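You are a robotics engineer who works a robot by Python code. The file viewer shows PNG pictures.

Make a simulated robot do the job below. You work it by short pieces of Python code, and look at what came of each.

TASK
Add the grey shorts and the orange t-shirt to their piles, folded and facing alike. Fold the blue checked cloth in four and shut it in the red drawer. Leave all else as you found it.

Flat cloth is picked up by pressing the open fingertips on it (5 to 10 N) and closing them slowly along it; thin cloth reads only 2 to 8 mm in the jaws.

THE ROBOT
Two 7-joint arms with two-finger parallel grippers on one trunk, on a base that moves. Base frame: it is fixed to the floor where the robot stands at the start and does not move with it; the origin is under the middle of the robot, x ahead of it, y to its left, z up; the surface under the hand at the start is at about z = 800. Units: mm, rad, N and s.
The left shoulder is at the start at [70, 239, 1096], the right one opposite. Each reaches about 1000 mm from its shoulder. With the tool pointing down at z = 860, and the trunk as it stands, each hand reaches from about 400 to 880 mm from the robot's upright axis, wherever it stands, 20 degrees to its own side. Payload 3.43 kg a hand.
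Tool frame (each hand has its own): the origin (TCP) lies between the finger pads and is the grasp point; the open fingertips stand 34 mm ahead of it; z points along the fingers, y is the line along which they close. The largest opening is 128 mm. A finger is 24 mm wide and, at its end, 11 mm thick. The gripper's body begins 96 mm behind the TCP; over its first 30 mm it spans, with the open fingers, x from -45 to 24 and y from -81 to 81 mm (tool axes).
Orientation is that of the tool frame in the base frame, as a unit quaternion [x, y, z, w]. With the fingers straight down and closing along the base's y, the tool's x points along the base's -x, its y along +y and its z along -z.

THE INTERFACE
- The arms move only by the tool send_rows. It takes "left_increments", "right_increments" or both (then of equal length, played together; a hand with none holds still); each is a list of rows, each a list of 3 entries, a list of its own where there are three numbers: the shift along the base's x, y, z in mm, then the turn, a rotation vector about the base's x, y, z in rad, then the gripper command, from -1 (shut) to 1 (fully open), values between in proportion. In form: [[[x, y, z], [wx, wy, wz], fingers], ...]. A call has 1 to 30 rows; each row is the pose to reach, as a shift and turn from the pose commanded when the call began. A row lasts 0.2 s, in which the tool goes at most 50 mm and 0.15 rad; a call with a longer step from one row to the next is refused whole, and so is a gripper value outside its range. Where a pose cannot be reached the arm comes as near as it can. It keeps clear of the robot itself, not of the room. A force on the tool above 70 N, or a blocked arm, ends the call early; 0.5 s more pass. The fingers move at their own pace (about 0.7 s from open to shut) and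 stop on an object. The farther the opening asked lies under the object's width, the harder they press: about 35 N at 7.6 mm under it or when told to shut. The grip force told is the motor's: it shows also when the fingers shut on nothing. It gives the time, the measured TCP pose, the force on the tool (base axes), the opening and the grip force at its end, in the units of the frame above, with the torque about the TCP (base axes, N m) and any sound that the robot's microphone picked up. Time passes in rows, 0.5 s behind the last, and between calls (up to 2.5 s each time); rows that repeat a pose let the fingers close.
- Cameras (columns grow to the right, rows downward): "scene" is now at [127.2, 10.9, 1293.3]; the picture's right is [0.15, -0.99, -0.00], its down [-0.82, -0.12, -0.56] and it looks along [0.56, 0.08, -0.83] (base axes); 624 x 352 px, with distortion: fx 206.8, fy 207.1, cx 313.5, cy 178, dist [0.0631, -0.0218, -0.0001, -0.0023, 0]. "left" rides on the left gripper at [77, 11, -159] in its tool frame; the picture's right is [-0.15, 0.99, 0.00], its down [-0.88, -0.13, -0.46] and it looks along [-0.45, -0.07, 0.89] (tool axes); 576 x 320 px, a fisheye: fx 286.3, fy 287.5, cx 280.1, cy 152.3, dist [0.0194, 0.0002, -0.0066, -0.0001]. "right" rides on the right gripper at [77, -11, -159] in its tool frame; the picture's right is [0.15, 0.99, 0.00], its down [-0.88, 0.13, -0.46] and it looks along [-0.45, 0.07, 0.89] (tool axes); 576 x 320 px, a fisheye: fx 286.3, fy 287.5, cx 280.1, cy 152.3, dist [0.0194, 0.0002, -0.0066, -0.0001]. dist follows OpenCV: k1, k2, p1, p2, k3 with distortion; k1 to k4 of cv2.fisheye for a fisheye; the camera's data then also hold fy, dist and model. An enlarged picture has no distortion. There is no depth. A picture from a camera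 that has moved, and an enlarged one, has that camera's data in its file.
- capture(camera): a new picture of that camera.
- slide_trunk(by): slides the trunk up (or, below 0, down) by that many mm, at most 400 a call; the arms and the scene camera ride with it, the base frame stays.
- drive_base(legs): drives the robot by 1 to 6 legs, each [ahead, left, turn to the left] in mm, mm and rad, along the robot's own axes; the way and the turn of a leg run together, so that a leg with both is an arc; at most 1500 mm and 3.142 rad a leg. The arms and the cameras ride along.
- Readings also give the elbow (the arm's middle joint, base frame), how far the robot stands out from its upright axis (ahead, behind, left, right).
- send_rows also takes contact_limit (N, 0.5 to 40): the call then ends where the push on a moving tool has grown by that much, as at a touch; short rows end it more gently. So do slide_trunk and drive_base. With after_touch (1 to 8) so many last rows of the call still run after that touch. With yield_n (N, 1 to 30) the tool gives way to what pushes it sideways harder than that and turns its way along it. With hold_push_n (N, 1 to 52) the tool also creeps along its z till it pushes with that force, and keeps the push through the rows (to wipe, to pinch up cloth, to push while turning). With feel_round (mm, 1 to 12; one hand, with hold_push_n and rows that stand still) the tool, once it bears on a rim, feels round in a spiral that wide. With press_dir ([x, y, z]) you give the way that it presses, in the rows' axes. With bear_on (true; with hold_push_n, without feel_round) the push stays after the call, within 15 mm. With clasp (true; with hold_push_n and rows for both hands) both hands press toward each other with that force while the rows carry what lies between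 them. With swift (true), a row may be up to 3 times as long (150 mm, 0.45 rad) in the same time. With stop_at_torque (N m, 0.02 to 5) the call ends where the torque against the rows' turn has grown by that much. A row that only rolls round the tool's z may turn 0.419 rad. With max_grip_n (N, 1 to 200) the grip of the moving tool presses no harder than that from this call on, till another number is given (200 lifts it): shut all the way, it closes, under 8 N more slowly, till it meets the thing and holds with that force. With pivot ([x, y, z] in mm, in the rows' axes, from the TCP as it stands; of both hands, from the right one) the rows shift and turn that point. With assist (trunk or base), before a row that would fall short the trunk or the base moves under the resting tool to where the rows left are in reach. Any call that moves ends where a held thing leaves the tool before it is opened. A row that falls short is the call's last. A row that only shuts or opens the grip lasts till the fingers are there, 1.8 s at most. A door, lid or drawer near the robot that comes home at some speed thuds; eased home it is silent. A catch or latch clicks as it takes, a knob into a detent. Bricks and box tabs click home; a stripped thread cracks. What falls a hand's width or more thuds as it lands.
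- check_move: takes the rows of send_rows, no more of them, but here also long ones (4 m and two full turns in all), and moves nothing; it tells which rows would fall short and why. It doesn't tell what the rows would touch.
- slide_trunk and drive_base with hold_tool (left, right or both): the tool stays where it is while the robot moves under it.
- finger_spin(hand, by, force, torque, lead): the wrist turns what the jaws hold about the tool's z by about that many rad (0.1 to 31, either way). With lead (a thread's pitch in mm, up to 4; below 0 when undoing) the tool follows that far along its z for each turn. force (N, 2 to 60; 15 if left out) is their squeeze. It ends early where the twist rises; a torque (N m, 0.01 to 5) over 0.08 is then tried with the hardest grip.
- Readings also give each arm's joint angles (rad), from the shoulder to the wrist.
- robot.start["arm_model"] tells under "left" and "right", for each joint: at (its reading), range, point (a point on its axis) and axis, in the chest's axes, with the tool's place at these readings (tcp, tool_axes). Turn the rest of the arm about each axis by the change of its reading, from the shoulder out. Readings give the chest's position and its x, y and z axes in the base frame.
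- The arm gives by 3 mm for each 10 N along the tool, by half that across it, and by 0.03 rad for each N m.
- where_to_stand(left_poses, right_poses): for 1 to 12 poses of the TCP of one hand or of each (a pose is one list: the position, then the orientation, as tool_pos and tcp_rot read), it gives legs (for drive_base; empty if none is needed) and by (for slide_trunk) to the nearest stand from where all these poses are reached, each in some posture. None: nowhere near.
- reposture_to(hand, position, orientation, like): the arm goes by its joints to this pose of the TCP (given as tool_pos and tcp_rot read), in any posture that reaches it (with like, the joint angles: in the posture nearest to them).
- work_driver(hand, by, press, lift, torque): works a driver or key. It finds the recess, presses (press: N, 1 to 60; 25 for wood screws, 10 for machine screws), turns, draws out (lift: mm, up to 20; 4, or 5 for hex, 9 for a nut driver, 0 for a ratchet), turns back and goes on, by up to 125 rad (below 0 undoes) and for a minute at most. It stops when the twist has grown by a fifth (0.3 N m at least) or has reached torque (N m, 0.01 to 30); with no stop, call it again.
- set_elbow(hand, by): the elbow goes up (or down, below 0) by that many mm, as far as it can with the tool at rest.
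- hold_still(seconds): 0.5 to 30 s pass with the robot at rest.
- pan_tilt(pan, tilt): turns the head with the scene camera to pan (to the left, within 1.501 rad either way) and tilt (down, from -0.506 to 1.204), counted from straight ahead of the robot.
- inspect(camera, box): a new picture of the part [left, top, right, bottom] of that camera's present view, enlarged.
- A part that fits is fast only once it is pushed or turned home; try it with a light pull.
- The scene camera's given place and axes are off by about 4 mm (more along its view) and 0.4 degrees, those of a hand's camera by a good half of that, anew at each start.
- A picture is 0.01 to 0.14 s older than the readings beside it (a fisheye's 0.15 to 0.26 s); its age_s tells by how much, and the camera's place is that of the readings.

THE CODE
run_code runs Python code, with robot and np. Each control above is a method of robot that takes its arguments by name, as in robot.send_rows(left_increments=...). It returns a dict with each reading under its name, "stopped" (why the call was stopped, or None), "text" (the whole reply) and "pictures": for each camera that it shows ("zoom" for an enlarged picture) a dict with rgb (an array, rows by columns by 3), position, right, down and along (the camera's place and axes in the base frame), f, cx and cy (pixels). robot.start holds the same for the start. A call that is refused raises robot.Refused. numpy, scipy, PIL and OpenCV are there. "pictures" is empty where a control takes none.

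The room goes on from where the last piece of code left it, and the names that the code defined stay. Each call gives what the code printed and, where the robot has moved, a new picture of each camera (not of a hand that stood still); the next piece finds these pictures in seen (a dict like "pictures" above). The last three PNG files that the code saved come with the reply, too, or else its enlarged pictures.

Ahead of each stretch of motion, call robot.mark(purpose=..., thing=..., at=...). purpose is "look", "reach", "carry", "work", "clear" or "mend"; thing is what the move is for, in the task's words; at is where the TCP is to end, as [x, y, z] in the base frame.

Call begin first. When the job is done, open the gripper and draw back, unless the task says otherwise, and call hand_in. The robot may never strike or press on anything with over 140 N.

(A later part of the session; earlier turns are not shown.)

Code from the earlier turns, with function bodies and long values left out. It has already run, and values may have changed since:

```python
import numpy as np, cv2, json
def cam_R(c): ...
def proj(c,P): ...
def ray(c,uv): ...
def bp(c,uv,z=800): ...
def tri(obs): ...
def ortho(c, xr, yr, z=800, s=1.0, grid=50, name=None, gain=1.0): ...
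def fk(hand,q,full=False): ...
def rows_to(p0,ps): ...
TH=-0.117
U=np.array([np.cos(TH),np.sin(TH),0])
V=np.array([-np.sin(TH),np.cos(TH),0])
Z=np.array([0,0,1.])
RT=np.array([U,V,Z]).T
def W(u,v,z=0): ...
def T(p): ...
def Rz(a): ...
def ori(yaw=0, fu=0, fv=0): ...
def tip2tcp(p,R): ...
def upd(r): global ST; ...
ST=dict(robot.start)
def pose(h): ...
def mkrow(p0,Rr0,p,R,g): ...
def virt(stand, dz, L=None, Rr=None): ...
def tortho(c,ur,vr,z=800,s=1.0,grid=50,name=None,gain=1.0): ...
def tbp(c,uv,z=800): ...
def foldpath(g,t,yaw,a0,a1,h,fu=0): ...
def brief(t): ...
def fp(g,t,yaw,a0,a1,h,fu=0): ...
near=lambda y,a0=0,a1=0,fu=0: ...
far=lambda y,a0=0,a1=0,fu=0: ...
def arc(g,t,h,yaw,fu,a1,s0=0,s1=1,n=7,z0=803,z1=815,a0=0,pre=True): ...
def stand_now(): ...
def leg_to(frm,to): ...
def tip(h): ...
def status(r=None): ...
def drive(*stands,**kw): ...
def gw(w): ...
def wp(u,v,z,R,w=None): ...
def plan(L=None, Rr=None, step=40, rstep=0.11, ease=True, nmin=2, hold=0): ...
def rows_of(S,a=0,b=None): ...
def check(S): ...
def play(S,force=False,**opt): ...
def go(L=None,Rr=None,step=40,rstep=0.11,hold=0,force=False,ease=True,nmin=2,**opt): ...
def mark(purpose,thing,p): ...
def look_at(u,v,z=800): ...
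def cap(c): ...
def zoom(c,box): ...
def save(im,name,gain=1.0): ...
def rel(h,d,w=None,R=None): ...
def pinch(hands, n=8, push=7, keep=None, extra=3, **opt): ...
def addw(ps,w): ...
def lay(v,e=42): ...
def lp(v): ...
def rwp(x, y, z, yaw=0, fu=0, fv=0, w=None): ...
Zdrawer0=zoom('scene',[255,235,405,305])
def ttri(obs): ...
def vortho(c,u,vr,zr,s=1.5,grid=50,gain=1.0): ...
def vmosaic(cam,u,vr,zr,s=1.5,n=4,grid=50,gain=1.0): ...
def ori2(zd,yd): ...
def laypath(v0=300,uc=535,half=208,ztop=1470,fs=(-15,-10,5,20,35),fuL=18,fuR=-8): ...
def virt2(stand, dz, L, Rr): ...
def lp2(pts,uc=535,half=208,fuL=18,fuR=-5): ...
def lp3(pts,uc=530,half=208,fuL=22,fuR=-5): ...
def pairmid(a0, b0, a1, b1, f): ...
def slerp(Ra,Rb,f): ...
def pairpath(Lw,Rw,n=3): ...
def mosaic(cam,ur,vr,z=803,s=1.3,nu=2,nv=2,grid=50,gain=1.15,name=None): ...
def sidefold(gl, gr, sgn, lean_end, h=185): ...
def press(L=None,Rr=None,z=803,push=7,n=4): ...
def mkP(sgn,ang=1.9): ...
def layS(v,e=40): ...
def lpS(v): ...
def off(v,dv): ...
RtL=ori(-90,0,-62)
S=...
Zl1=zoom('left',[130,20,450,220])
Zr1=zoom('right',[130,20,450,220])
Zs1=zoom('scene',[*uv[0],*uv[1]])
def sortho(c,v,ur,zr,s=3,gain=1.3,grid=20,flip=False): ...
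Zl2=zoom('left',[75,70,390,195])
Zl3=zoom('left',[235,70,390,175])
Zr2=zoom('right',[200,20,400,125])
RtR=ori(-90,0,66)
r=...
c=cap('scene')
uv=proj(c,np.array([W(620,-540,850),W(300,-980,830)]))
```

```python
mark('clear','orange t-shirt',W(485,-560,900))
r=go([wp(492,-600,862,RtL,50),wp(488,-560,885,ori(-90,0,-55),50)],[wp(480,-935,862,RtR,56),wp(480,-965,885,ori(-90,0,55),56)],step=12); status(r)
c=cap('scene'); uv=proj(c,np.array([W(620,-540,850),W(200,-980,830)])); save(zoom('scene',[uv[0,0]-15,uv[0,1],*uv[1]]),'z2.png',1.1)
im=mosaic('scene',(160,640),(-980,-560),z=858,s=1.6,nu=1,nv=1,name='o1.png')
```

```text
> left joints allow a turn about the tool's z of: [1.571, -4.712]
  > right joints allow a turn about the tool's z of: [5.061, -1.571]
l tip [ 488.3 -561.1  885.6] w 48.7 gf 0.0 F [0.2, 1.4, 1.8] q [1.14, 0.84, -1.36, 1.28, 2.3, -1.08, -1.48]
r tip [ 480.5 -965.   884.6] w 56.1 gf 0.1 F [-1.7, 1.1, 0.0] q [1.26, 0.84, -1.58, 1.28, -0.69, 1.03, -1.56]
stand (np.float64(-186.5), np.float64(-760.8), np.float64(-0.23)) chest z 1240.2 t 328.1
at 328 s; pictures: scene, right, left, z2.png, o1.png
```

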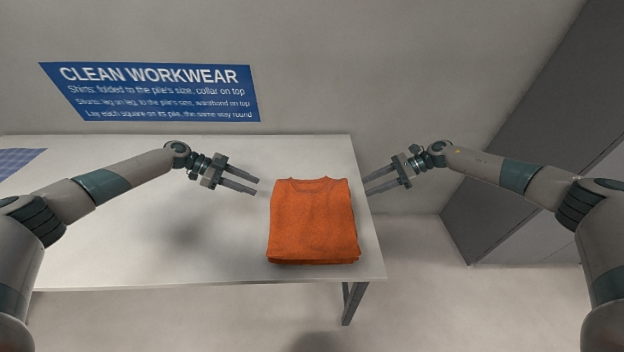

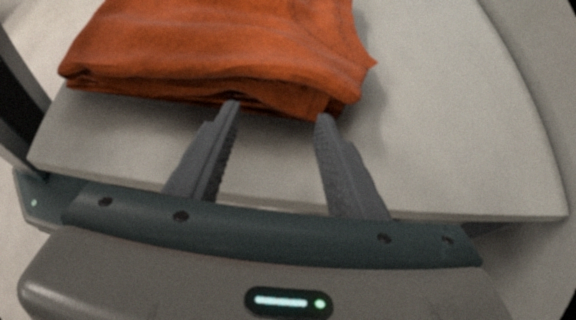

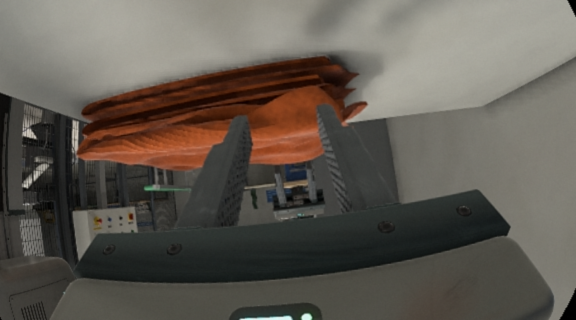

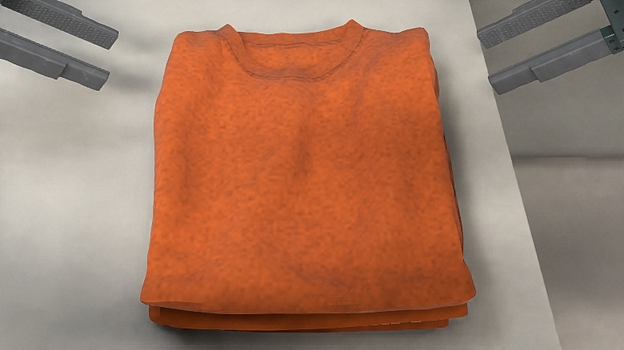

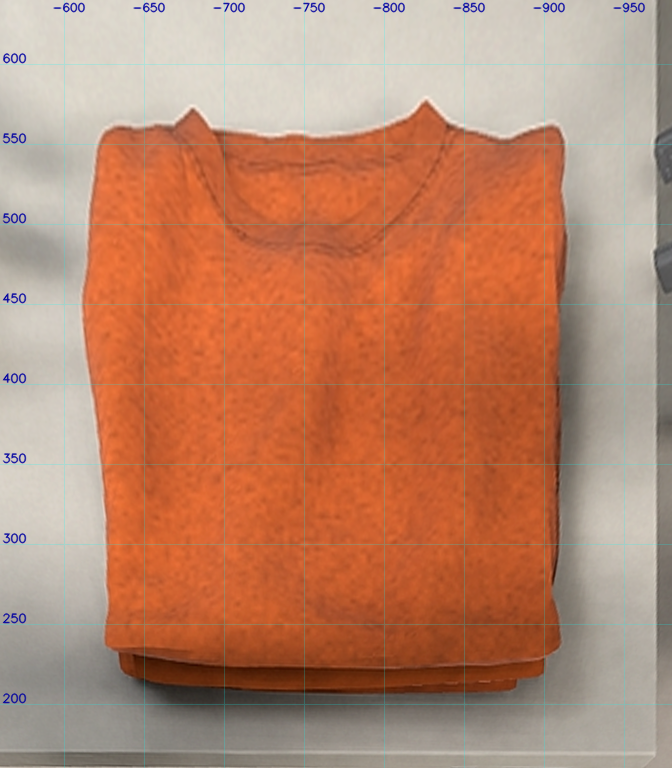

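```python
mark('reach','blue checked cloth',W(710,690,900))
r=go([rwp(620,290,1030,-90,5,0,46)],[rwp(620,-200,1030,-90,5,0,46)]); 
r=drive((-60,540,0)); status(r)
r=look_at(620,600)
im=mosaic('scene',(500,930),(480,900),z=801,s=2.0,nu=1,nv=1,name='o1.png')
```

```text
l tip [ 615.6  810.2 1029.3] w 45.6 gf 0.0 F [0.1, 0.6, -0.3] q [1.78, 0.86, -1.71, 1.81, 1.64, -1.51, -0.62]
r tip [ 587.7  320.6 1030.5] w 47.1 gf 0.0 F [0.2, -0.8, -0.3] q [1.98, 0.65, -2.0, 1.81, -1.37, 1.29, -0.49]
stand (np.float64(-24.0), np.float64(556.9), np.float64(-3.61)) chest z 1238.8 t 337.3
at 338 s; pictures: scene, right, left, o1.png
```

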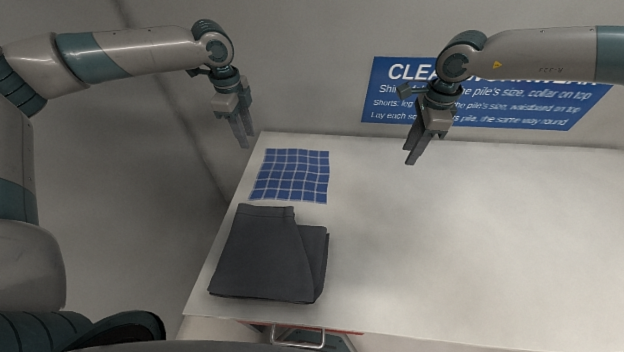

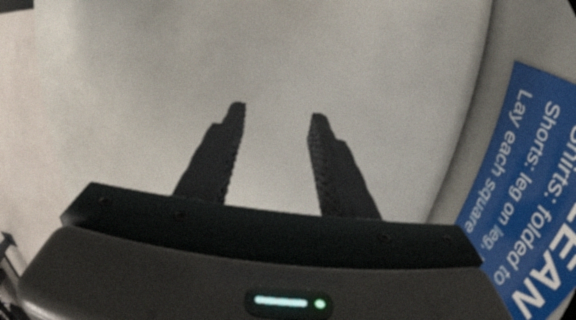

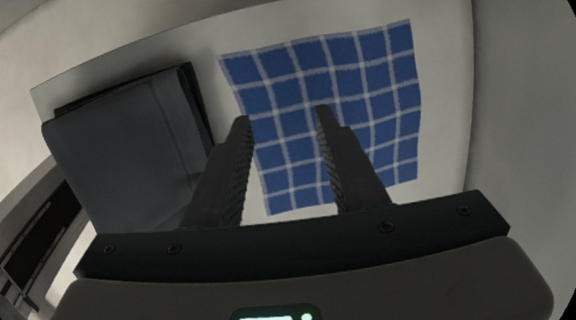

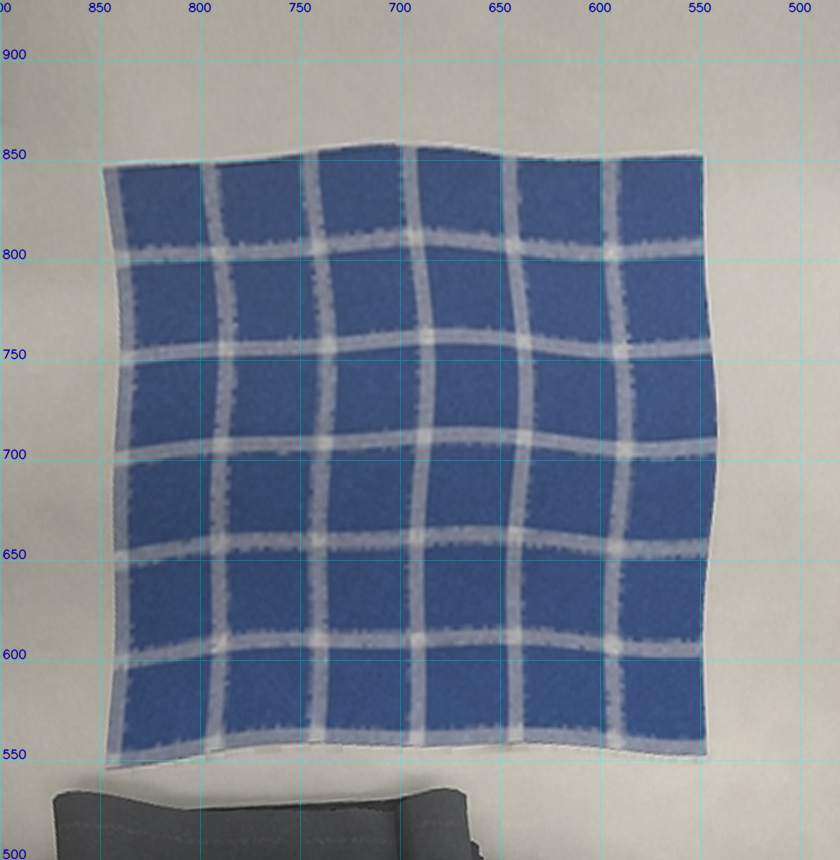

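```python
print(tbp(seen['left'],[(219,53),(411,19),(417,178),(270,215)],801))
Rp=ori(-90); gl,gr=(699,824),(702,562)
mark('reach','blue checked cloth',wp(*gl,802,Rp)[0])
r=go([wp(685,822,900,Rp,46),wp(*gl,814,Rp,46)],[wp(685,540,900,Rp,46),wp(*gr,814,Rp,46)]); status(r)
l=cap('left'); rr=cap('right')
im1=tortho(l,(630,770),(760,900),z=801,s=3,grid=20,gain=1.4); im2=tortho(rr,(630,770),(500,640),z=801,s=3,grid=20,gain=1.2); save(np.hstack([im1,im2]),'o1.png')
```

```text
[[552.1 849.9 801. ]
 [853.8 850.1 801. ]
 [860.  549.3 801. ]
 [561.4 546.3 801. ]]
  > left joints allow a turn about the tool's z of: [2.094, -3.84]
  > right joints allow a turn about the tool's z of: [3.84, -2.269]
l tip [698.6 824.7 813.7] w 45.6 gf 0.0 F [0.3, 0.0, -0.4] q [1.45, 0.67, -1.79, 1.31, 1.56, -1.26, -0.86]
r tip [702.  563.  813.5] w 47.1 gf 0.1 F [0.0, -0.3, -0.2] q [1.5, -0.06, -1.98, 0.86, -1.36, 1.22, -0.73]
stand (np.float64(-24.0), np.float64(556.6), np.float64(-3.61)) chest z 1237.9 t 341.4
at 341 s; pictures: scene, right, left, o1.png
```

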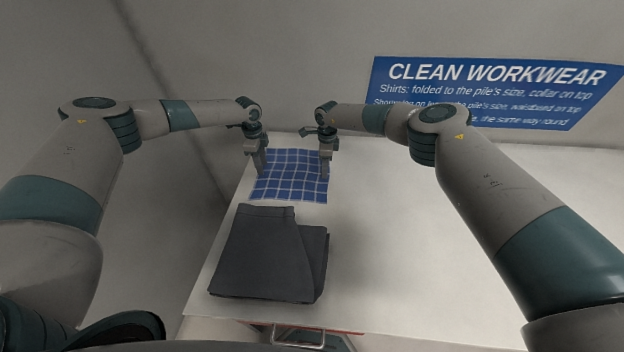

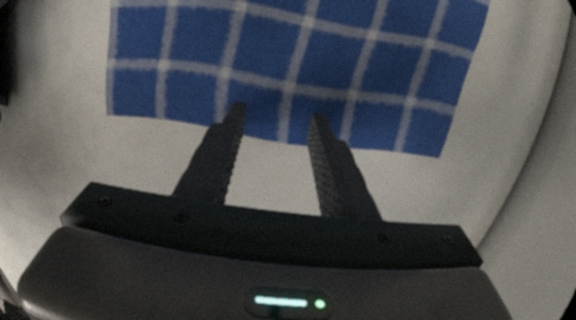

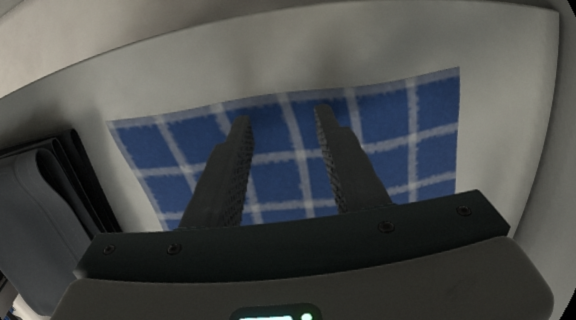

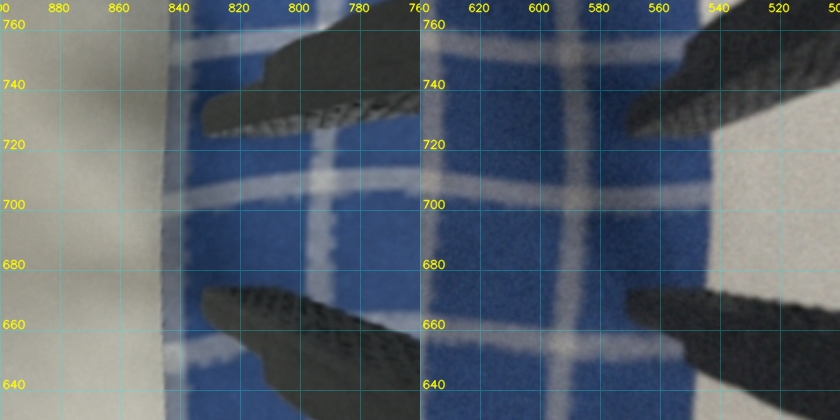

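```python
gl,gr=(701,826),(701,561)
r=press((*gl,Rp),(*gr,Rp),z=801.2); status(r)
r=pinch(['left','right'],n=7,extra=2); status(r)
mark('work','blue checked cloth',W(270,472,815))
r=go([wp(*gl,825,Rp,0),wp(699,827,900,Rp,0),wp(680,827,1030,ori(-90,6),0)],[wp(*gr,825,Rp,0),wp(699,560,900,Rp,0),wp(680,560,1030,ori(-90,6),0)],step=26,hold=1); status(r)
save(zoom('scene',[230,80,350,200]),'z1.png',1.2)
```

```text
> left joints allow a turn about the tool's z of: [2.094, -3.84]
  > right joints allow a turn about the tool's z of: [3.84, -2.269]
l tip [701.1 825.6 801.3] w 45.6 gf 0.2 F [-1.2, 0.7, 10.0] q [1.43, 0.65, -1.78, 1.27, 1.54, -1.25, -0.88]
r tip [701.3 560.9 800.9] w 45.9 gf 0.0 F [-0.5, -0.3, 9.9] q [1.48, -0.08, -1.98, 0.83, -1.36, 1.21, -0.74]
stand (np.float64(-24.0), np.float64(556.6), np.float64(-3.61)) chest z 1238.0 t 342.8
  > left joints allow a turn about the tool's z of: [2.094, -3.84]
  > right joints allow a turn about the tool's z of: [3.84, -2.269]
l tip [701.5 825.5 801.3] w 1.9 gf 34.7 F [-0.7, -0.4, 7.3] q [1.43, 0.66, -1.78, 1.28, 1.54, -1.25, -0.88]
r tip [701.1 561.1 800.9] w 1.9 gf 29.8 F [0.7, 0.7, 5.8] q [1.48, -0.07, -1.98, 0.84, -1.37, 1.21, -0.73]
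stand (np.float64(-24.0), np.float64(556.6), np.float64(-3.61)) chest z 1238.0 t 346.5
  > left joints allow a turn about the tool's z of: [2.269, -3.665]
  > right joints allow a turn about the tool's z of: [3.84, -2.443]
l tip [ 679.6  827.  1025.5] w 1.9 gf 34.5 F [-0.3, -1.7, -0.2] q [1.75, 0.8, -1.69, 1.58, 1.62, -1.5, -0.73]
r tip [ 679.8  560.  1026.7] w 1.9 gf 29.8 F [0.8, 1.5, -0.5] q [1.84, 0.08, -1.87, 1.24, -1.32, 1.35, -0.52]
stand (np.float64(-24.0), np.float64(556.6), np.float64(-3.61)) chest z 1238.2 t 349.2
at 350 s; pictures: scene, right, left, z1.png
```

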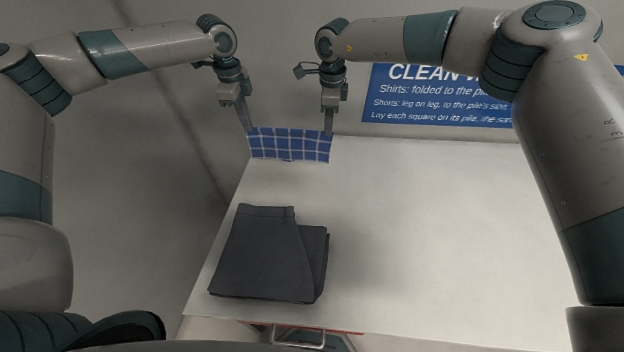

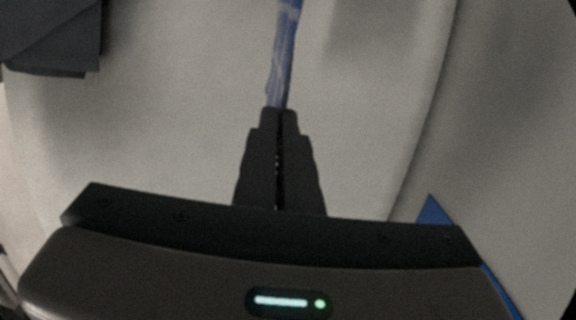

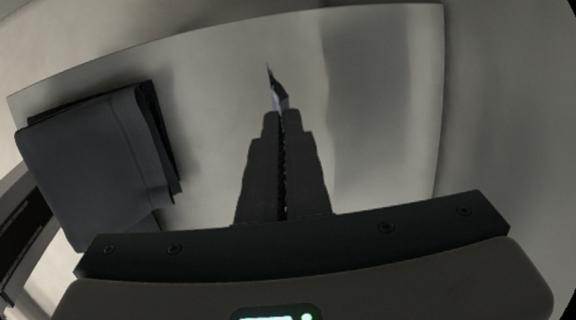

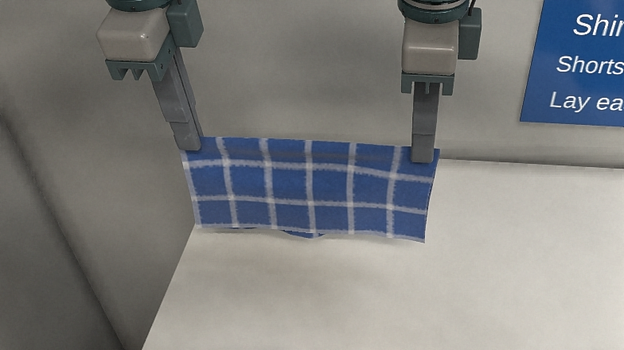

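```python
Zd1=zoom('scene',[230,305,375,352]); save(np.vstack([Zdrawer0['rgb'],Zd1['rgb']]),'z1.png',1.2)
```

```text
at 350 s; pictures: z1.png
```

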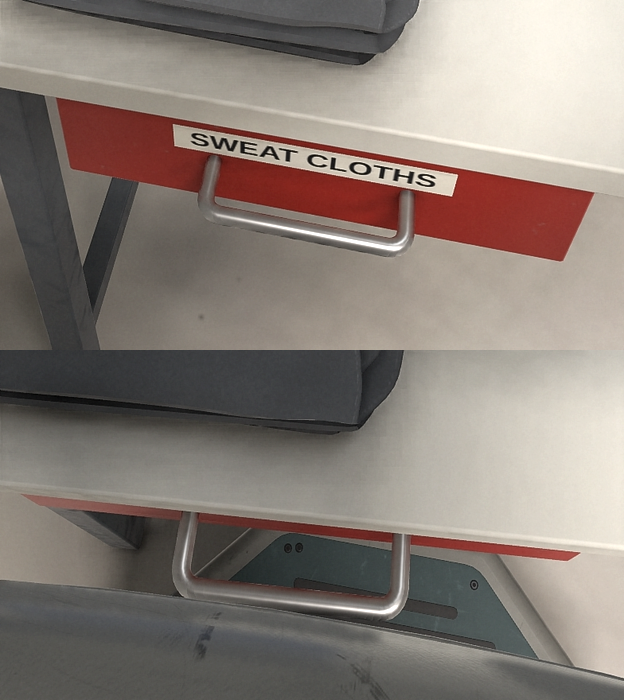

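```python
print('bar left corner',ttri([(Zdrawer0,(209,213)),(Zd1,(186,236))]))
print('bar right corner',ttri([(Zdrawer0,(402,246)),(Zd1,(396,256))]))
print('front bottom right',ttri([(Zdrawer0,(563,261)),(Zd1,(571,210))]))
print('front bottom left',ttri([(Zdrawer0,(71,169)),(Zd1,(38,157))]))
def hit_u(c,uv,u):
    d=ray(c,uv)@RT; p=np.array(c['position'])@RT; return np.round(p+d*((u-p[0])/d[:,0])[:,None],1)
print(hit_u(Zdrawer0,[(213,162),(407,195),(592,192),(56,98)],205))
```

```text
bar left corner (array([153.9, 673. , 714. ]), [0.1, 0.1])
bar right corner (array([154.9, 539.3, 716.7]), [0.0, 0.0])
front bottom right (array([192.9, 418.9, 663.7]), [0.3, 0.3])
front bottom left (array([191.6, 794. , 666.9]), [0.1, 0.1])
[[205.  681.8 690.6]
 [205.  535.2 693.2]
 [205.  414.8 738.8]
 [205.  801.4 739.9]]
at 350 s; pictures: none, as the robot has not moved
```

```python
def lay1(v): return [wp(450,v,1000,ori(-90,20),0),wp(440,v,932,ori(-90,24),0),wp(330,v,862,ori(-90,30),0),wp(250,v,812,ori(-90,38),0),wp(215,v,860,ori(-90,30),0)]
def virt3(stand,dz,L,Rr):
    sx=W(stand[0],stand[1]); sh=TH+np.radians(stand[2]); cx,cy,ch=ST['robot x, y, heading']; M=Rz(ch-sh)
    f=lambda ps:[(M@(p-sx)+[cx,cy,-dz],M@R) for p,R,*_ in ps]
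    kw={}
    for h,ps in(('left',L),('right',Rr)):
        p0,Q0=pose(h); kw[h+'_increments']=[mkrow(p0,Q0,p,R,0) for p,R in f(ps)]
    return brief(robot.check_move(**kw)['text'])
hand=lambda u,z=698,f=25: wp(u,606,z,ori(-90,f))
Lh=[wp(215,450,870,ori(-90,30)),hand(120,850),hand(160),hand(30),hand(-110),hand(-110,830,15)]
Rh=[wp(215,186,870,ori(-90,30))]+[wp(330,200,930,ori(-45,10))]*5
f2L=lambda u,v,z,f=0: wp(u,v,z,ori(0,-12,f)); f2R=lambda u,v,z,f=0: wp(u+114,v,z,ori(0,12,f))
path=[(250,318,900),(250,318,803),(250,318,980),(0,560,980),(-10,720,900,10),(-10,720,805,10),(-10,600,740,15),(-10,520,690,20),(-10,510,830,10)]
for stand in [(-200,150,45),(-220,200,40),(-240,240,35),(-170,130,50)]:
    for dz in (0,-100):
        print(stand,dz,'|',virt3(stand,dz,lay1(450),lay1(186)),'|',virt3(stand,dz,Lh,Rh),'|',virt3(stand,dz,[f2L(*p) for p in path],[f2R(*p) for p in path]))
```

```text
(-200, 150, 45) 0 | r[3,4,5] joint 4 at its end (1 is at  82.0/0.07 | l[6] joint 4 at its end (1 is at  8.0/0.0 | r[1,2,3,4,5,6] joint 4 at its end (1 is at  155.0/0.279 | l[1,2,3] would meet the other 209.0/0.279 | r[2] would meet the other 47.0/0.0
(-200, 150, 45) -100 | r[3,4,5] joint 4 at its end (1 is at  97.0/0.07 | l[1,6] would meet the other 9.0/0.017 | r[1,2,3,4,5] joint 4 at its end (1 is at  159.0/0.297 | l[1,2,3] would meet the other 180.0/0.244 | r[2,3] would meet the other 29.0/0.0
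(-220, 200, 40) 0 | r[3,4,5] joint 4 at its end (1 is at  63.0/0.052 | l[1,6] would meet the other 5.0/0.017 | r[1,2,3] joint 4 at its end (1 is at  170.0/0.279 | l[1,2] would meet the other 189.0/0.262 | r[2] would meet the other 58.0/0.0
(-220, 200, 40) -100 | r[3,4,5] joint 4 at its end (1 is at  82.0/0.07 | l[1,5,6] would meet the other 15.0/0.035 | r[1,2,3] joint 4 at its end (1 is at  171.0/0.297 | l[1,2,3] would meet the other 185.0/0.262 | r[2] would meet the other 42.0/0.0
(-240, 240, 35) 0 | r[3,4,5] joint 4 at its end (1 is at  31.0/0.017 | l[6] joint 4 at its end (1 is at  109.0/0.14 | r[1,2] joint 4 at its end (1 is at  167.0/0.244 | l[1,2] would meet the other 191.0/0.297 | r[2] would meet the other 65.0/0.0
(-240, 240, 35) -100 | r[3,4,5] joint 4 at its end (1 is at  58.0/0.052 | l[1,5,6] would meet the other 5.0/0.017 | r[1,2] joint 4 at its end (1 is at  168.0/0.262 | l[1,2] would meet the other 187.0/0.297 | r[2] would meet the other 41.0/0.0
(-170, 130, 50) 0 | r[3,4,5] joint 4 at its end (1 is at  129.0/0.105 | l[1] would meet the other 17.0/0.035 | r[1,2,3,4,5,6] joint 4 at its end (1 is at  170.0/0.314 | l[1,2,3] would meet the other 214.0/0.244 | r[2] would meet the other 33.0/0.0
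(-170, 130, 50) -100 | r[3,4,5] joint 4 at its end (1 is at  133.0/0.105 | l[1,6] would meet the other 26.0/0.052 | r[1,2,3,4,5,6] joint 4 at its end (1 is at  172.0/0.332 | l[1,2,3] would meet the other 210.0/0.244 | r[2,3] would meet the other 15.0/0.0
at 350 s; pictures: scene
```

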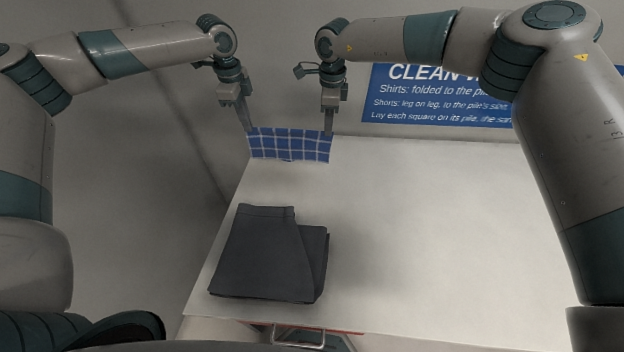

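```python
s0=stand_now()
for yr in (-90,90):
    for ln in (15,22,30,38):
        L=[rwp(560,200,1000,-90,0,-ln),rwp(560,57,900,-90,0,-ln)]
        Rr=([rwp(560,-260,1000,0,0,0)] if yr==90 else [rwp(560,-260,1000,-90,0,0)])+[rwp(560,-200,1000,yr,0,ln),rwp(560,-57,900,yr,0,ln)]
        L=[L[0]]+L
        kw={h+'_increments':[mkrow(*pose(h),p,R,0) for p,R,_ in ps] for h,ps in(('left',L),('right',Rr))}
        print(yr,ln,brief(robot.check_move(**kw)['text']))
```

```text
-90 15 OK
-90 22 OK
-90 30 OK
-90 38 OK
90 15 r[2,3] joint 7 at its end (1 is at  20.0/0.611
90 22 r[2,3] joint 7 at its end (1 is at  19.0/0.663
90 30 r[2,3] joint 7 at its end (1 is at  17.0/0.681
90 38 r[2,3] joint 7 at its end (1 is at  17.0/0.75
at 350 s; pictures: scene
```

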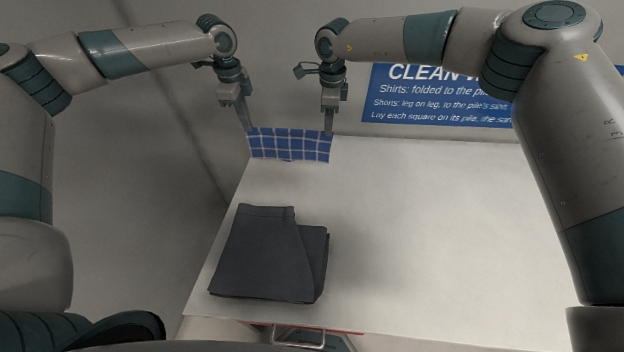

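```python
def lay1(u,fu,v0,sg=-1):
    return [wp(u,v0,1000,ori(0,fu,0),0),wp(u,v0+sg*5,934,ori(0,fu,-sg*3),0),wp(u,v0+sg*110,865,ori(0,fu,-sg*15),0),wp(u,v0+sg*190,812,ori(0,fu,-sg*28),0),wp(u,v0+sg*225,860,ori(0,fu,-sg*20),0)]
for stand in [(-280,200,0),(-260,170,0)]:
  for v0,sg in [(280,-1),(220,-1),(0,1),(60,1)]:
    L=[wp(400,v0+200,1030,ori(-45))]+lay1(245,-5,v0,sg); Rr=[wp(500,v0-100,1030,ori(-45,10))]+lay1(511,22,v0,sg)
    print(stand,v0,sg,virt3(stand,0,L,Rr))
  Lh=[hand(120,850),hand(160),hand(30,f=20),hand(-110,f=14),hand(-110,830,10)]; Rh=[wp(378,40,930,ori(-90,0,15))]*5
  print('handle',virt3(stand,0,Lh,Rh))
  print('fold2',virt3(stand,0,[wp(378,v,z,ori(-90,0,-17)) for v,z in[(300,950),(197,803),(197,990)]],[wp(378,v,z,ori(-90,0,17)) for v,z in[(0,950),(83,803),(83,990)]]))
pth=[(150,980,5),(120,810,8),(30,740,14),(-50,690,18),(-60,840,10)]
for stand in [(-450,606,0),(-480,606,0)]:
  for dz in(0,-100): print('in',stand,dz,virt3(stand,dz,[wp(u,663,z,ori(-90,f,-17)) for u,z,f in pth],[wp(u,549,z,ori(-90,f,17)) for u,z,f in pth]))
```

```text
(-280, 200, 0) 280 -1 OK
(-280, 200, 0) 220 -1 l[5,6] joint 2 at its end (1 is at  20.0/0.052
(-280, 200, 0) 0 1 OK
(-280, 200, 0) 60 1 r[5] joint 2 at its end (1 is at  7.0/0.017
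handle l[1,5] joint 4 at its end (1 is at  20.0/0.017
fold2 OK
(-260, 170, 0) 280 -1 OK
(-260, 170, 0) 220 -1 OK
(-260, 170, 0) 0 1 OK
(-260, 170, 0) 60 1 r[5,6] joint 2 at its end (1 is at  12.0/0.017
handle l[1,5] joint 4 at its end (1 is at  11.0/0.017
fold2 OK
in (-450, 606, 0) 0 OK
in (-450, 606, 0) -100 l[5] joint 4 at its end (1 is at  101.0/0.087 | r[5] joint 4 at its end (1 is at  102.0/0.087
in (-480, 606, 0) 0 OK
in (-480, 606, 0) -100 OK
at 350 s; pictures: scene
```

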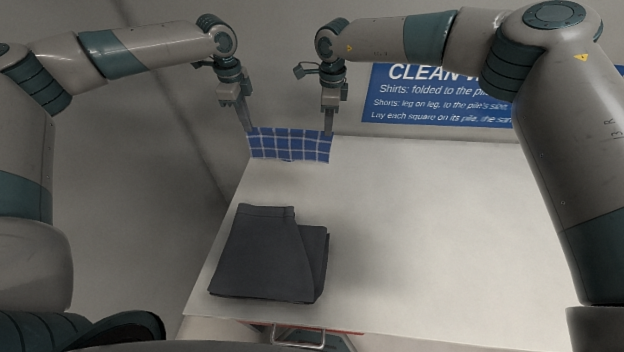

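```python
mark('work','blue checked cloth',W(245,50,812))
r=drive((-280,135,0)); status(r)
r=look_at(380,200)
L=lay1(247,-5,245)[:4]; Rr=lay1(511,22,245)[:4]
A,B=pairpath(L[0],Rr[0],n=4)
S=plan(A+L[1:],B+Rr[1:],step=20,rstep=0.09); print(check(S))
r=play(S); status(r)
im=mosaic('scene',(200,580),(-30,280),z=802,s=1.8,nu=1,nv=1,name='o1.png')
```

```text
l tip [ 405.6  449.  1025.3] w 1.9 gf 34.5 F [-0.4, -1.5, -0.2] q [1.75, 0.8, -1.69, 1.59, 1.62, -1.5, -0.73]
r tip [ 423.8  182.8 1026.1] w 1.9 gf 29.4 F [0.1, 1.6, -0.5] q [1.84, 0.08, -1.87, 1.24, -1.32, 1.35, -0.52]
stand (np.float64(-277.5), np.float64(131.1), np.float64(0.8)) chest z 1238.2 t 353.3
OK
  > left joints allow a turn about the tool's z of: [4.363, -1.571]
  > right joints allow a turn about the tool's z of: [5.236, -0.698]
l tip [247.4  55.3 811.4] w 1.9 gf 35.0 F [1.3, -0.8, -1.9] q [1.47, -0.26, -1.99, 1.19, 1.66, -1.66, 1.45]
r tip [511.4  55.6 811.2] w 1.9 gf 30.5 F [-0.7, -0.9, 0.7] q [1.41, 0.5, -1.87, 1.32, -1.59, 0.55, -2.3]
stand (np.float64(-277.4), np.float64(131.1), np.float64(0.8)) chest z 1237.2 t 365.1
at 365 s; pictures: scene, right, left, o1.png
```

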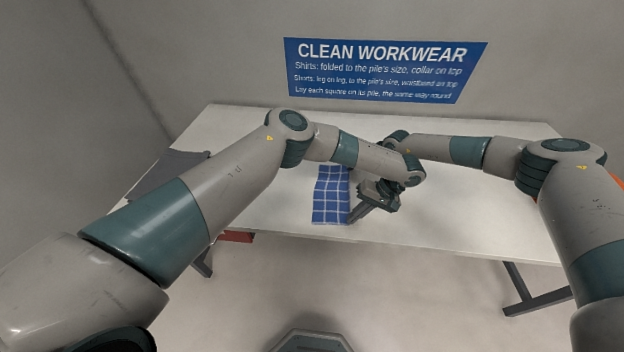

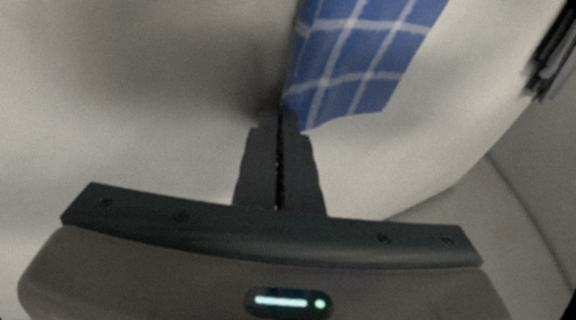

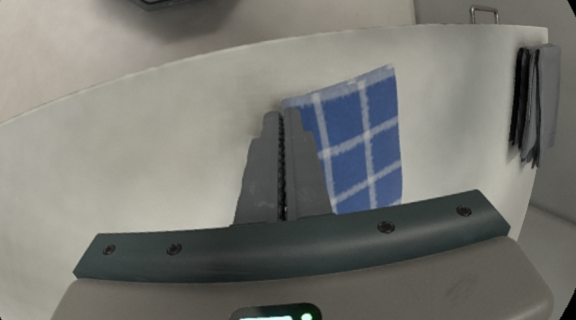

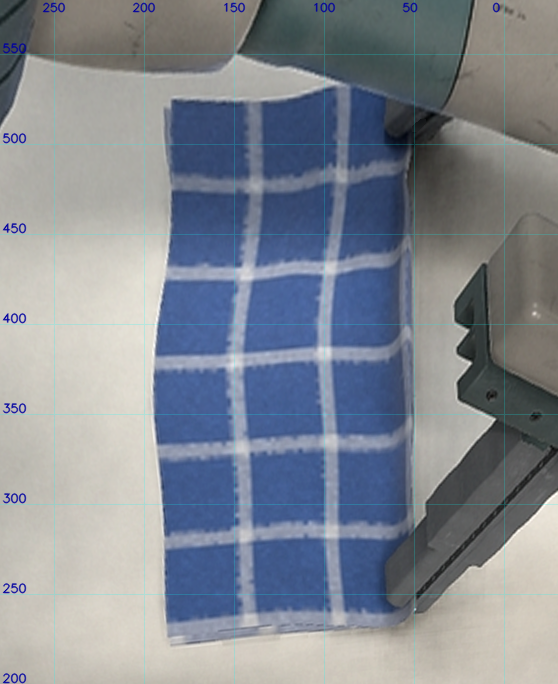

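```python
mark('clear','blue checked cloth',W(247,15,870))
r=go([wp(247,59,813,ori(0,-5,28),18)],[wp(511,59,814,ori(0,22,28),18)],hold=1)
r=go([wp(247,40,811,ori(0,-5,16),18),wp(247,15,811,ori(0,-5,8),18),wp(247,15,860,ori(0,-3,0),20)],[wp(511,40,813,ori(0,22,16),18),wp(511,15,813,ori(0,22,8),18),wp(505,10,865,ori(0,20,5),24)],step=18)
mark('reach','red drawer',hand(160)[0])
Rh0=ori(-90,25)
S=plan([wp(215,260,900,ori(-40,8),28),wp(130,560,850,ori(-85,22),30),wp(136,606,752,Rh0,30)],[wp(460,-20,920,ori(-35,10,8),36),wp(390,-20,930,ori(-80,0,15),44),wp(380,-10,915,ori(-90,0,17),44)])
print(check(S)); r=play(S); status(r)
l=cap('left'); save(zoom('left',[150,0,430,200]),'z1.png',1.3)
im=mosaic('scene',(200,580),(-30,280),z=802,s=1.8,nu=1,nv=1,name='o1.png')
```

```text
OK
  > left joints allow a turn about the tool's z of: [2.618, -3.316]
  > right joints allow a turn about the tool's z of: [4.014, -2.269]
l tip [136.1 606.5 751.7] w 29.8 gf 0.3 F [-1.1, 1.6, 0.6] q [1.43, 1.51, -2.27, 2.22, 0.45, -0.73, -0.31]
r tip [380.  -10.  914.9] w 44.0 gf 0.1 F [-0.8, 0.0, -0.3] q [1.69, 0.62, -1.94, 1.59, -1.27, 1.04, -0.71]
stand (np.float64(-277.4), np.float64(131.1), np.float64(0.8)) chest z 1238.6 t 373.8
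at 374 s; pictures: scene, right, left, z1.png, o1.png
```

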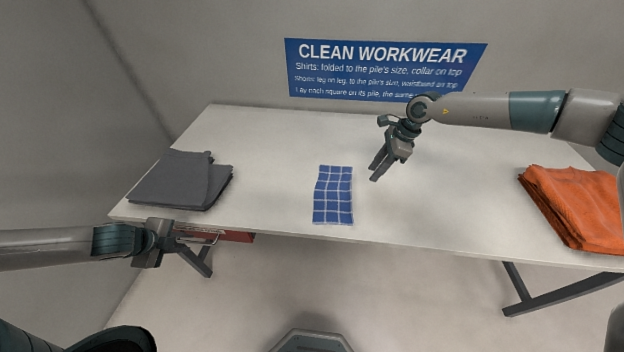

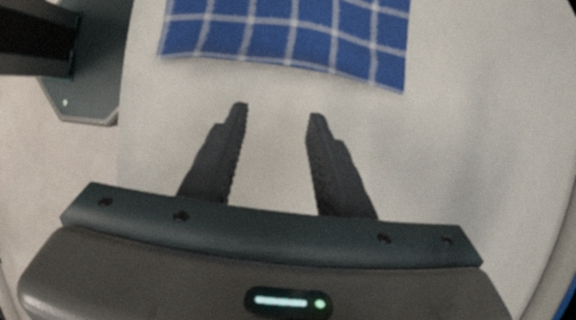

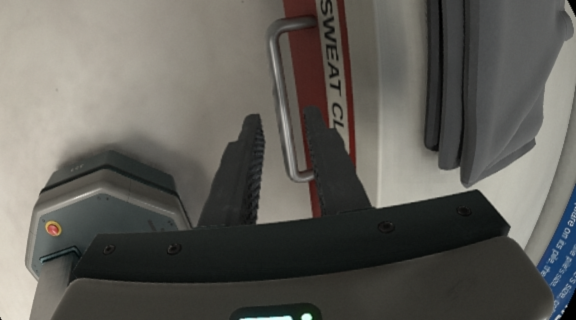

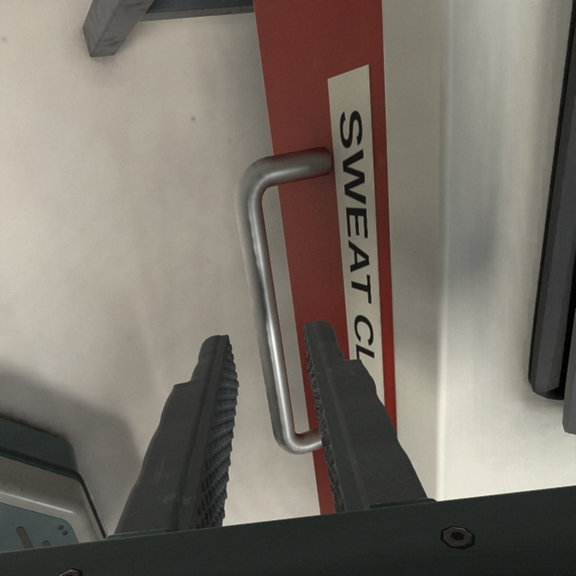

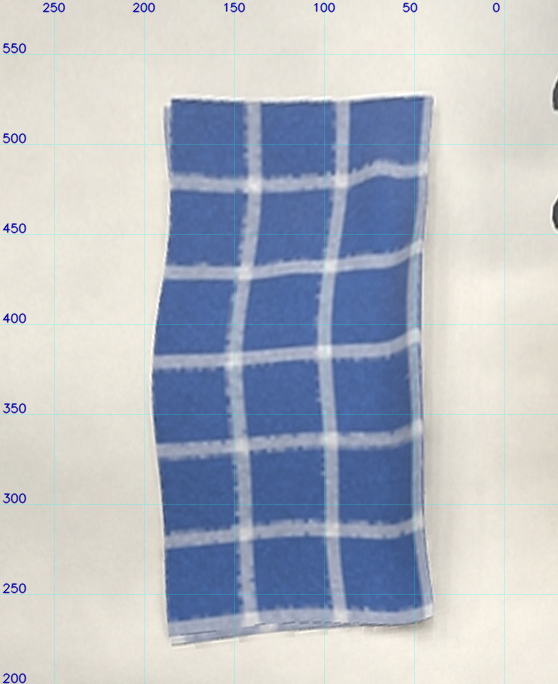

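```python
Zh=zoom('left',[150,0,430,200])
print(ttri([(Zdrawer0,(209,213)),(Zd1,(186,236)),(Zh,(256,177))]),ttri([(Zdrawer0,(402,246)),(Zd1,(396,256)),(Zh,(290,442))]))
print(tbp(Zh,[(250,220),(265,320),(278,400)],714),tbp(Zh,[(250,220),(265,320),(278,400)],708))
print(tbp(Zh,[(256,177),(290,442)],714))
print(tbp(Zh,[(445,100),(440,400)],800),tbp(Zh,[(275,150),(292,330)],665))
```

```text
(array([154.5, 672.7, 719.4]), [3.0, 1.0, 3.9]) (array([154.4, 539.3, 720.7]), [1.4, 0.3, 1.2])
[[155.  656.2 714. ]
 [154.7 608.3 714. ]
 [155.1 562.6 714. ]] [[157.5 655.4 708. ]
 [157.2 606.2 708. ]
 [157.6 559.2 708. ]]
[[161.  673.2 714. ]
 [158.5 533.9 714. ]]
[[187.9 688.8 800. ]
 [188.  586.3 800. ]] [[195.9 681.9 665. ]
 [192.2 579.7 665. ]]
at 374 s; pictures: 701_zoom.png
```

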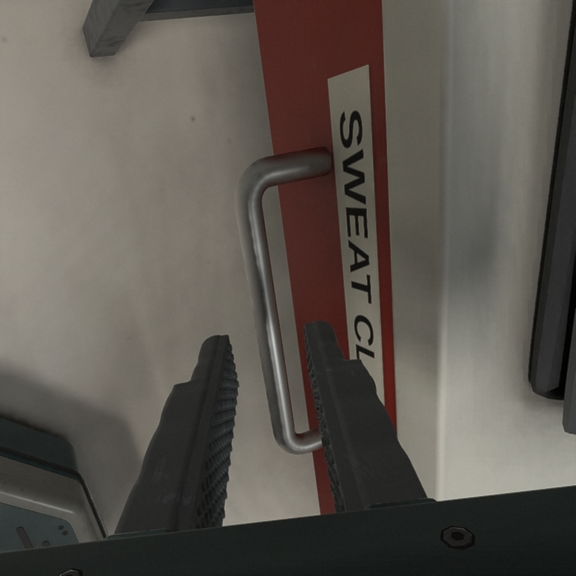

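```python
r=go([wp(160,606,700,Rh0,30)],step=18,contact_limit=8); status(r)
if not r['stopped']:
    r=go([wp(160,606,700,Rh0,0)],nmin=3,hold=2); status(r)
    mark('work','red drawer',wp(-110,606,700,Rh0)[0])
    S=plan([wp(-110,606,700,Rh0,0)],step=14); print(check(S))
    r=play(S,contact_limit=20); status(r)
```

```text
> left joints allow a turn about the tool's z of: [2.967, -3.316]
l tip [160.1 605.8 700.6] w 29.8 gf 0.1 F [-0.7, 1.4, 1.1] q [1.22, 1.38, -2.14, 2.08, 0.35, -0.68, -0.18]
r tip [380.1  -9.9 914.9] w 44.0 gf 0.0 F [-0.3, -0.2, -0.1] q [1.7, 0.62, -1.96, 1.59, -1.26, 1.03, -0.71]
stand (np.float64(-277.4), np.float64(131.1), np.float64(0.8)) chest z 1238.4 t 376.6
  > left joints allow a turn about the tool's z of: [2.967, -3.316]
l tip [159.9 605.6 700.5] w 11.8 gf 34.6 F [-0.9, -1.4, 1.3] q [1.21, 1.38, -2.14, 2.08, 0.34, -0.68, -0.16]
r tip [380.  -10.3 914.9] w 44.0 gf 0.0 F [-0.5, 0.2, -0.3] q [1.7, 0.62, -1.96, 1.59, -1.26, 1.03, -0.71]
stand (np.float64(-277.4), np.float64(131.1), np.float64(0.69)) chest z 1238.4 t 377.7
OK
  > left joints allow a turn about the tool's z of: [3.491, -2.618]
l tip [-107.7  604.6  700.6] w 11.8 gf 34.9 F [1.8, -2.8, 1.8] q [0.66, 1.61, -2.27, 2.31, -0.7, -0.81, 0.48]
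r tip [379.9 -10.3 914.9] w 44.0 gf 0.0 F [-0.5, 0.0, -0.1] q [1.7, 0.62, -1.95, 1.59, -1.26, 1.03, -0.72]
stand (np.float64(-277.4), np.float64(131.1), np.float64(0.8)) chest z 1240.8 t 389.1
at 389 s; pictures: scene, left
```

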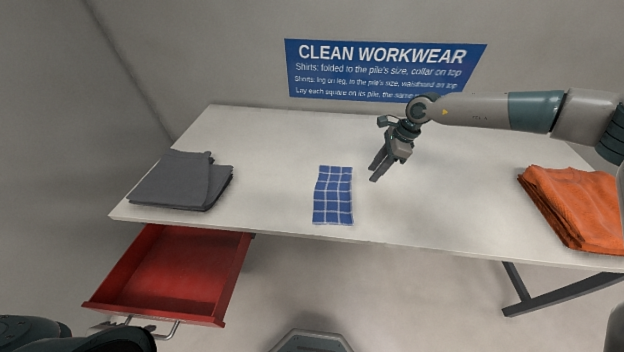

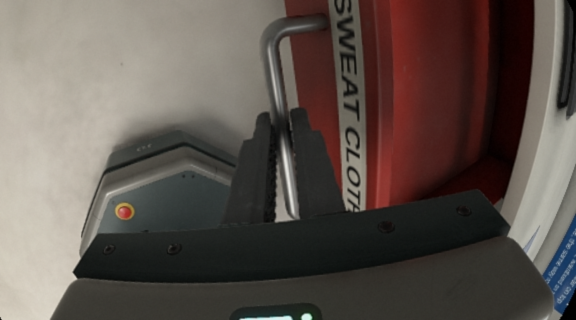

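```python
Zdr=zoom('scene',[75,215,265,345]); save(Zdr,'z1.png',1.4)
mark('clear','red drawer',W(-120,606,830))
r=go([wp(-107.7,604.6,700.6,Rh0,30)],nmin=2,hold=1)
R2L=ori(-90,0,-19); R2R=ori(-90,0,19); gl,gr=(376,171),(377,68)
wait=(pose('right')[0],pose('right')[1],44)
S=plan([wp(-124,606,745,ori(-90,20),30),wp(-100,600,815,ori(-90,8),34),wp(150,430,900,ori(-90,0,-8),44),wp(360,200,880,R2L,46),wp(*gl,818,R2L,46)],[wait,wait,wait,wp(377,45,875,R2R,46),wp(*gr,818,R2R,46)],step=38)
print(check(S))
mark('reach','blue checked cloth',wp(*gl,804,R2L)[0])
r=play(S); status(r)
l=cap('left'); rr=cap('right')
im1=tortho(l,(300,450),(110,230),z=802,s=3,grid=20,gain=1.4); im2=tortho(rr,(300,450),(10,130),z=802,s=3,grid=20,gain=1.2); save(np.hstack([im1,im2]),'o1.png')
```

```text
l[4,5,6,7,8,9,10,11,12,13,14,15,16,17,18,19,20,21,22,23] joint 4 at its end (1 is at  37.0/0.087
Traceback (most recent call last):
  File "code95", line 10, in <module>
    r=play(S); status(r)
  File "code12", line 69, in play
    if c!='OK': raise RuntimeError('not in reach: '+c)
                ^^^^^^^^^^^^^^^^^^^^^^^^^^^^^^^^^^^^^^
RuntimeError: not in reach: l[4,5,6,7,8,9,10,11,12,13,14,15,16,17,18,19,20,21,22,23] joint 4 at its end (1 is at  37.0/0.087
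at 391 s; pictures: scene, left, z1.png
```

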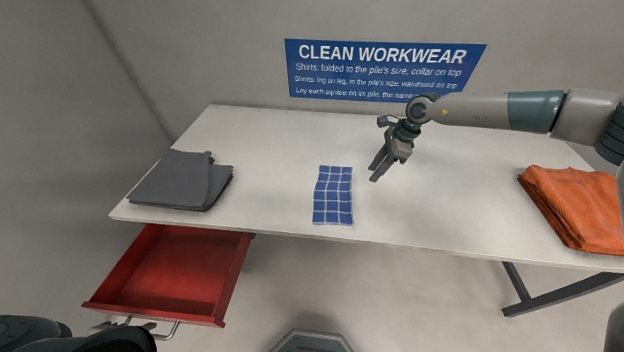

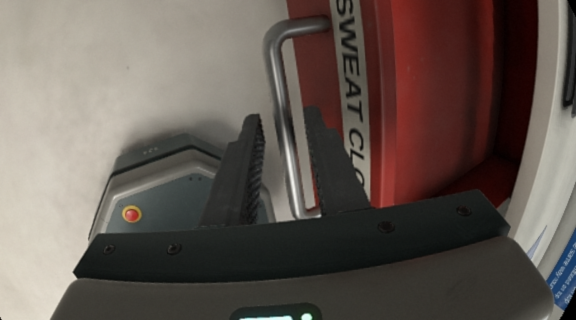

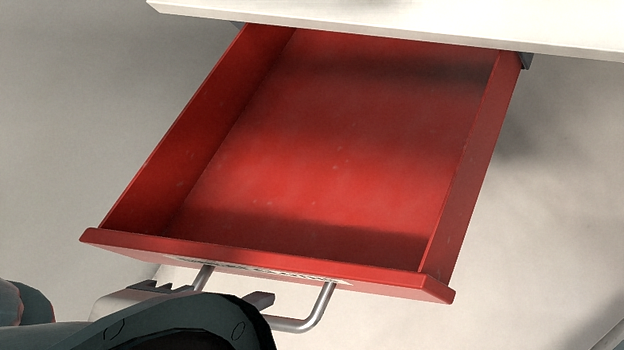

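```python
S=plan([wp(-122,608,742,ori(-90,20,-7),30),wp(-105,615,805,ori(-90,10,-19),34),wp(110,540,850,ori(-90,0,-19),44),wp(350,215,865,R2L,46),wp(*gl,818,R2L,46)],[wait,wait,wait,wp(377,45,875,R2R,46),wp(*gr,818,R2R,46)],step=38)
print(check(S))
r=play(S); status(r)
l=cap('left'); rr=cap('right')
im1=tortho(l,(300,450),(110,230),z=802,s=3,grid=20,gain=1.4); im2=tortho(rr,(300,450),(10,130),z=802,s=3,grid=20,gain=1.2); save(np.hstack([im1,im2]),'o1.png')
```

```text
l[19,20,21,22,23,24,25] joint 1, 2 at its end (1 is  10.0/0.0
Traceback (most recent call last):
  File "code96", line 4, in <module>
    r=play(S); status(r)
  File "code12", line 69, in play
    if c!='OK': raise RuntimeError('not in reach: '+c)
                ^^^^^^^^^^^^^^^^^^^^^^^^^^^^^^^^^^^^^^
RuntimeError: not in reach: l[19,20,21,22,23,24,25] joint 1, 2 at its end (1 is  10.0/0.0
at 391 s; pictures: scene
```

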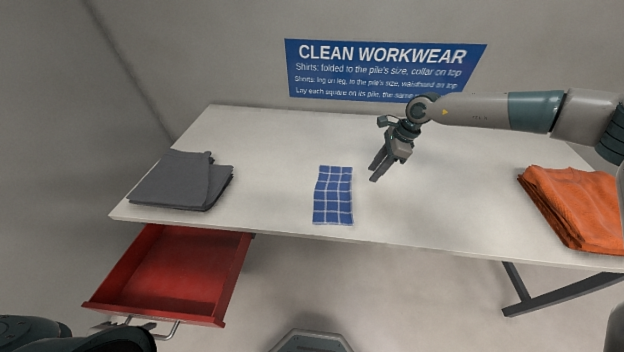

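```python
print(T(ST['left_elbow']))
cands={}
for nm,mid in {'a':[wp(-122,608,742,ori(-90,20,-5),30),wp(-100,615,792,ori(-90,10,-10),34),wp(110,560,815,ori(-90,5,-8),44),wp(200,430,860,ori(-90,3,-8),44),wp(350,215,865,R2L,46)],
 'b':[wp(-122,608,742,ori(-90,20,-3),30),wp(-100,630,792,ori(-90,10,-5),34),wp(100,620,815,ori(-90,0,0),44),wp(200,430,870,ori(-90,0,-5),44),wp(350,215,865,R2L,46)],
 'c':[wp(-122,608,742,ori(-90,20,-5),30),wp(-100,620,792,ori(-90,8,-10),34),wp(90,590,830,ori(-90,-10,-10),44),wp(220,430,880,ori(-90,-10,-12),44),wp(350,215,865,R2L,46)],
 'd':[wp(-122,608,742,ori(-90,20,-5),30),wp(-100,620,792,ori(-80,8,-10),34),wp(90,590,830,ori(-60,0,-5),44),wp(220,430,880,ori(-70,0,-10),44),wp(350,215,865,R2L,46)]}.items():
    S=plan(mid+[wp(*gl,818,R2L,46)],[wait]*4+[wp(377,45,875,R2R,46),wp(*gr,818,R2R,46)],step=38); cands[nm]=S
    print(nm,check(S))
```

```text
[-222.8  799.5 1222. ]
a l[18,19,20,21,22,23,24] joint 1, 2 at its end (1 is  17.0/0.017
b OK
c l[19,20,21,22,23,24,25] joint 1, 2 at its end (1 is  19.0/0.017
d l[20,21,22,23,24,25,26] joint 1, 2 at its end (1 is  8.0/0.017
at 391 s; pictures: scene
```

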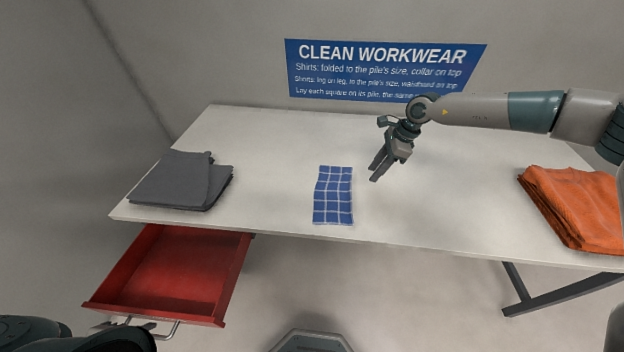

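```python
r=play(cands['b']); status(r)
l=cap('left'); rr=cap('right')
im1=tortho(l,(300,450),(110,230),z=802,s=3,grid=20,gain=1.4); im2=tortho(rr,(300,450),(10,130),z=802,s=3,grid=20,gain=1.2); save(np.hstack([im1,im2]),'o1.png')
```

```text
> left joints allow a turn about the tool's z of: [2.269, -4.014]
  > right joints allow a turn about the tool's z of: [4.014, -2.269]
l tip [375.8 171.2 817.5] w 46.8 gf 0.1 F [0.4, 0.5, 0.6] q [0.95, 0.35, -0.98, 1.48, 1.15, -1.55, -0.68]
r tip [377.1  67.4 817.4] w 47.1 gf 0.0 F [-0.2, -0.4, -0.3] q [1.54, 0.46, -1.99, 1.51, -1.36, 0.86, -0.63]
stand (np.float64(-277.4), np.float64(131.1), np.float64(0.8)) chest z 1240.9 t 398.0
at 398 s; pictures: scene, right, left, o1.png
```

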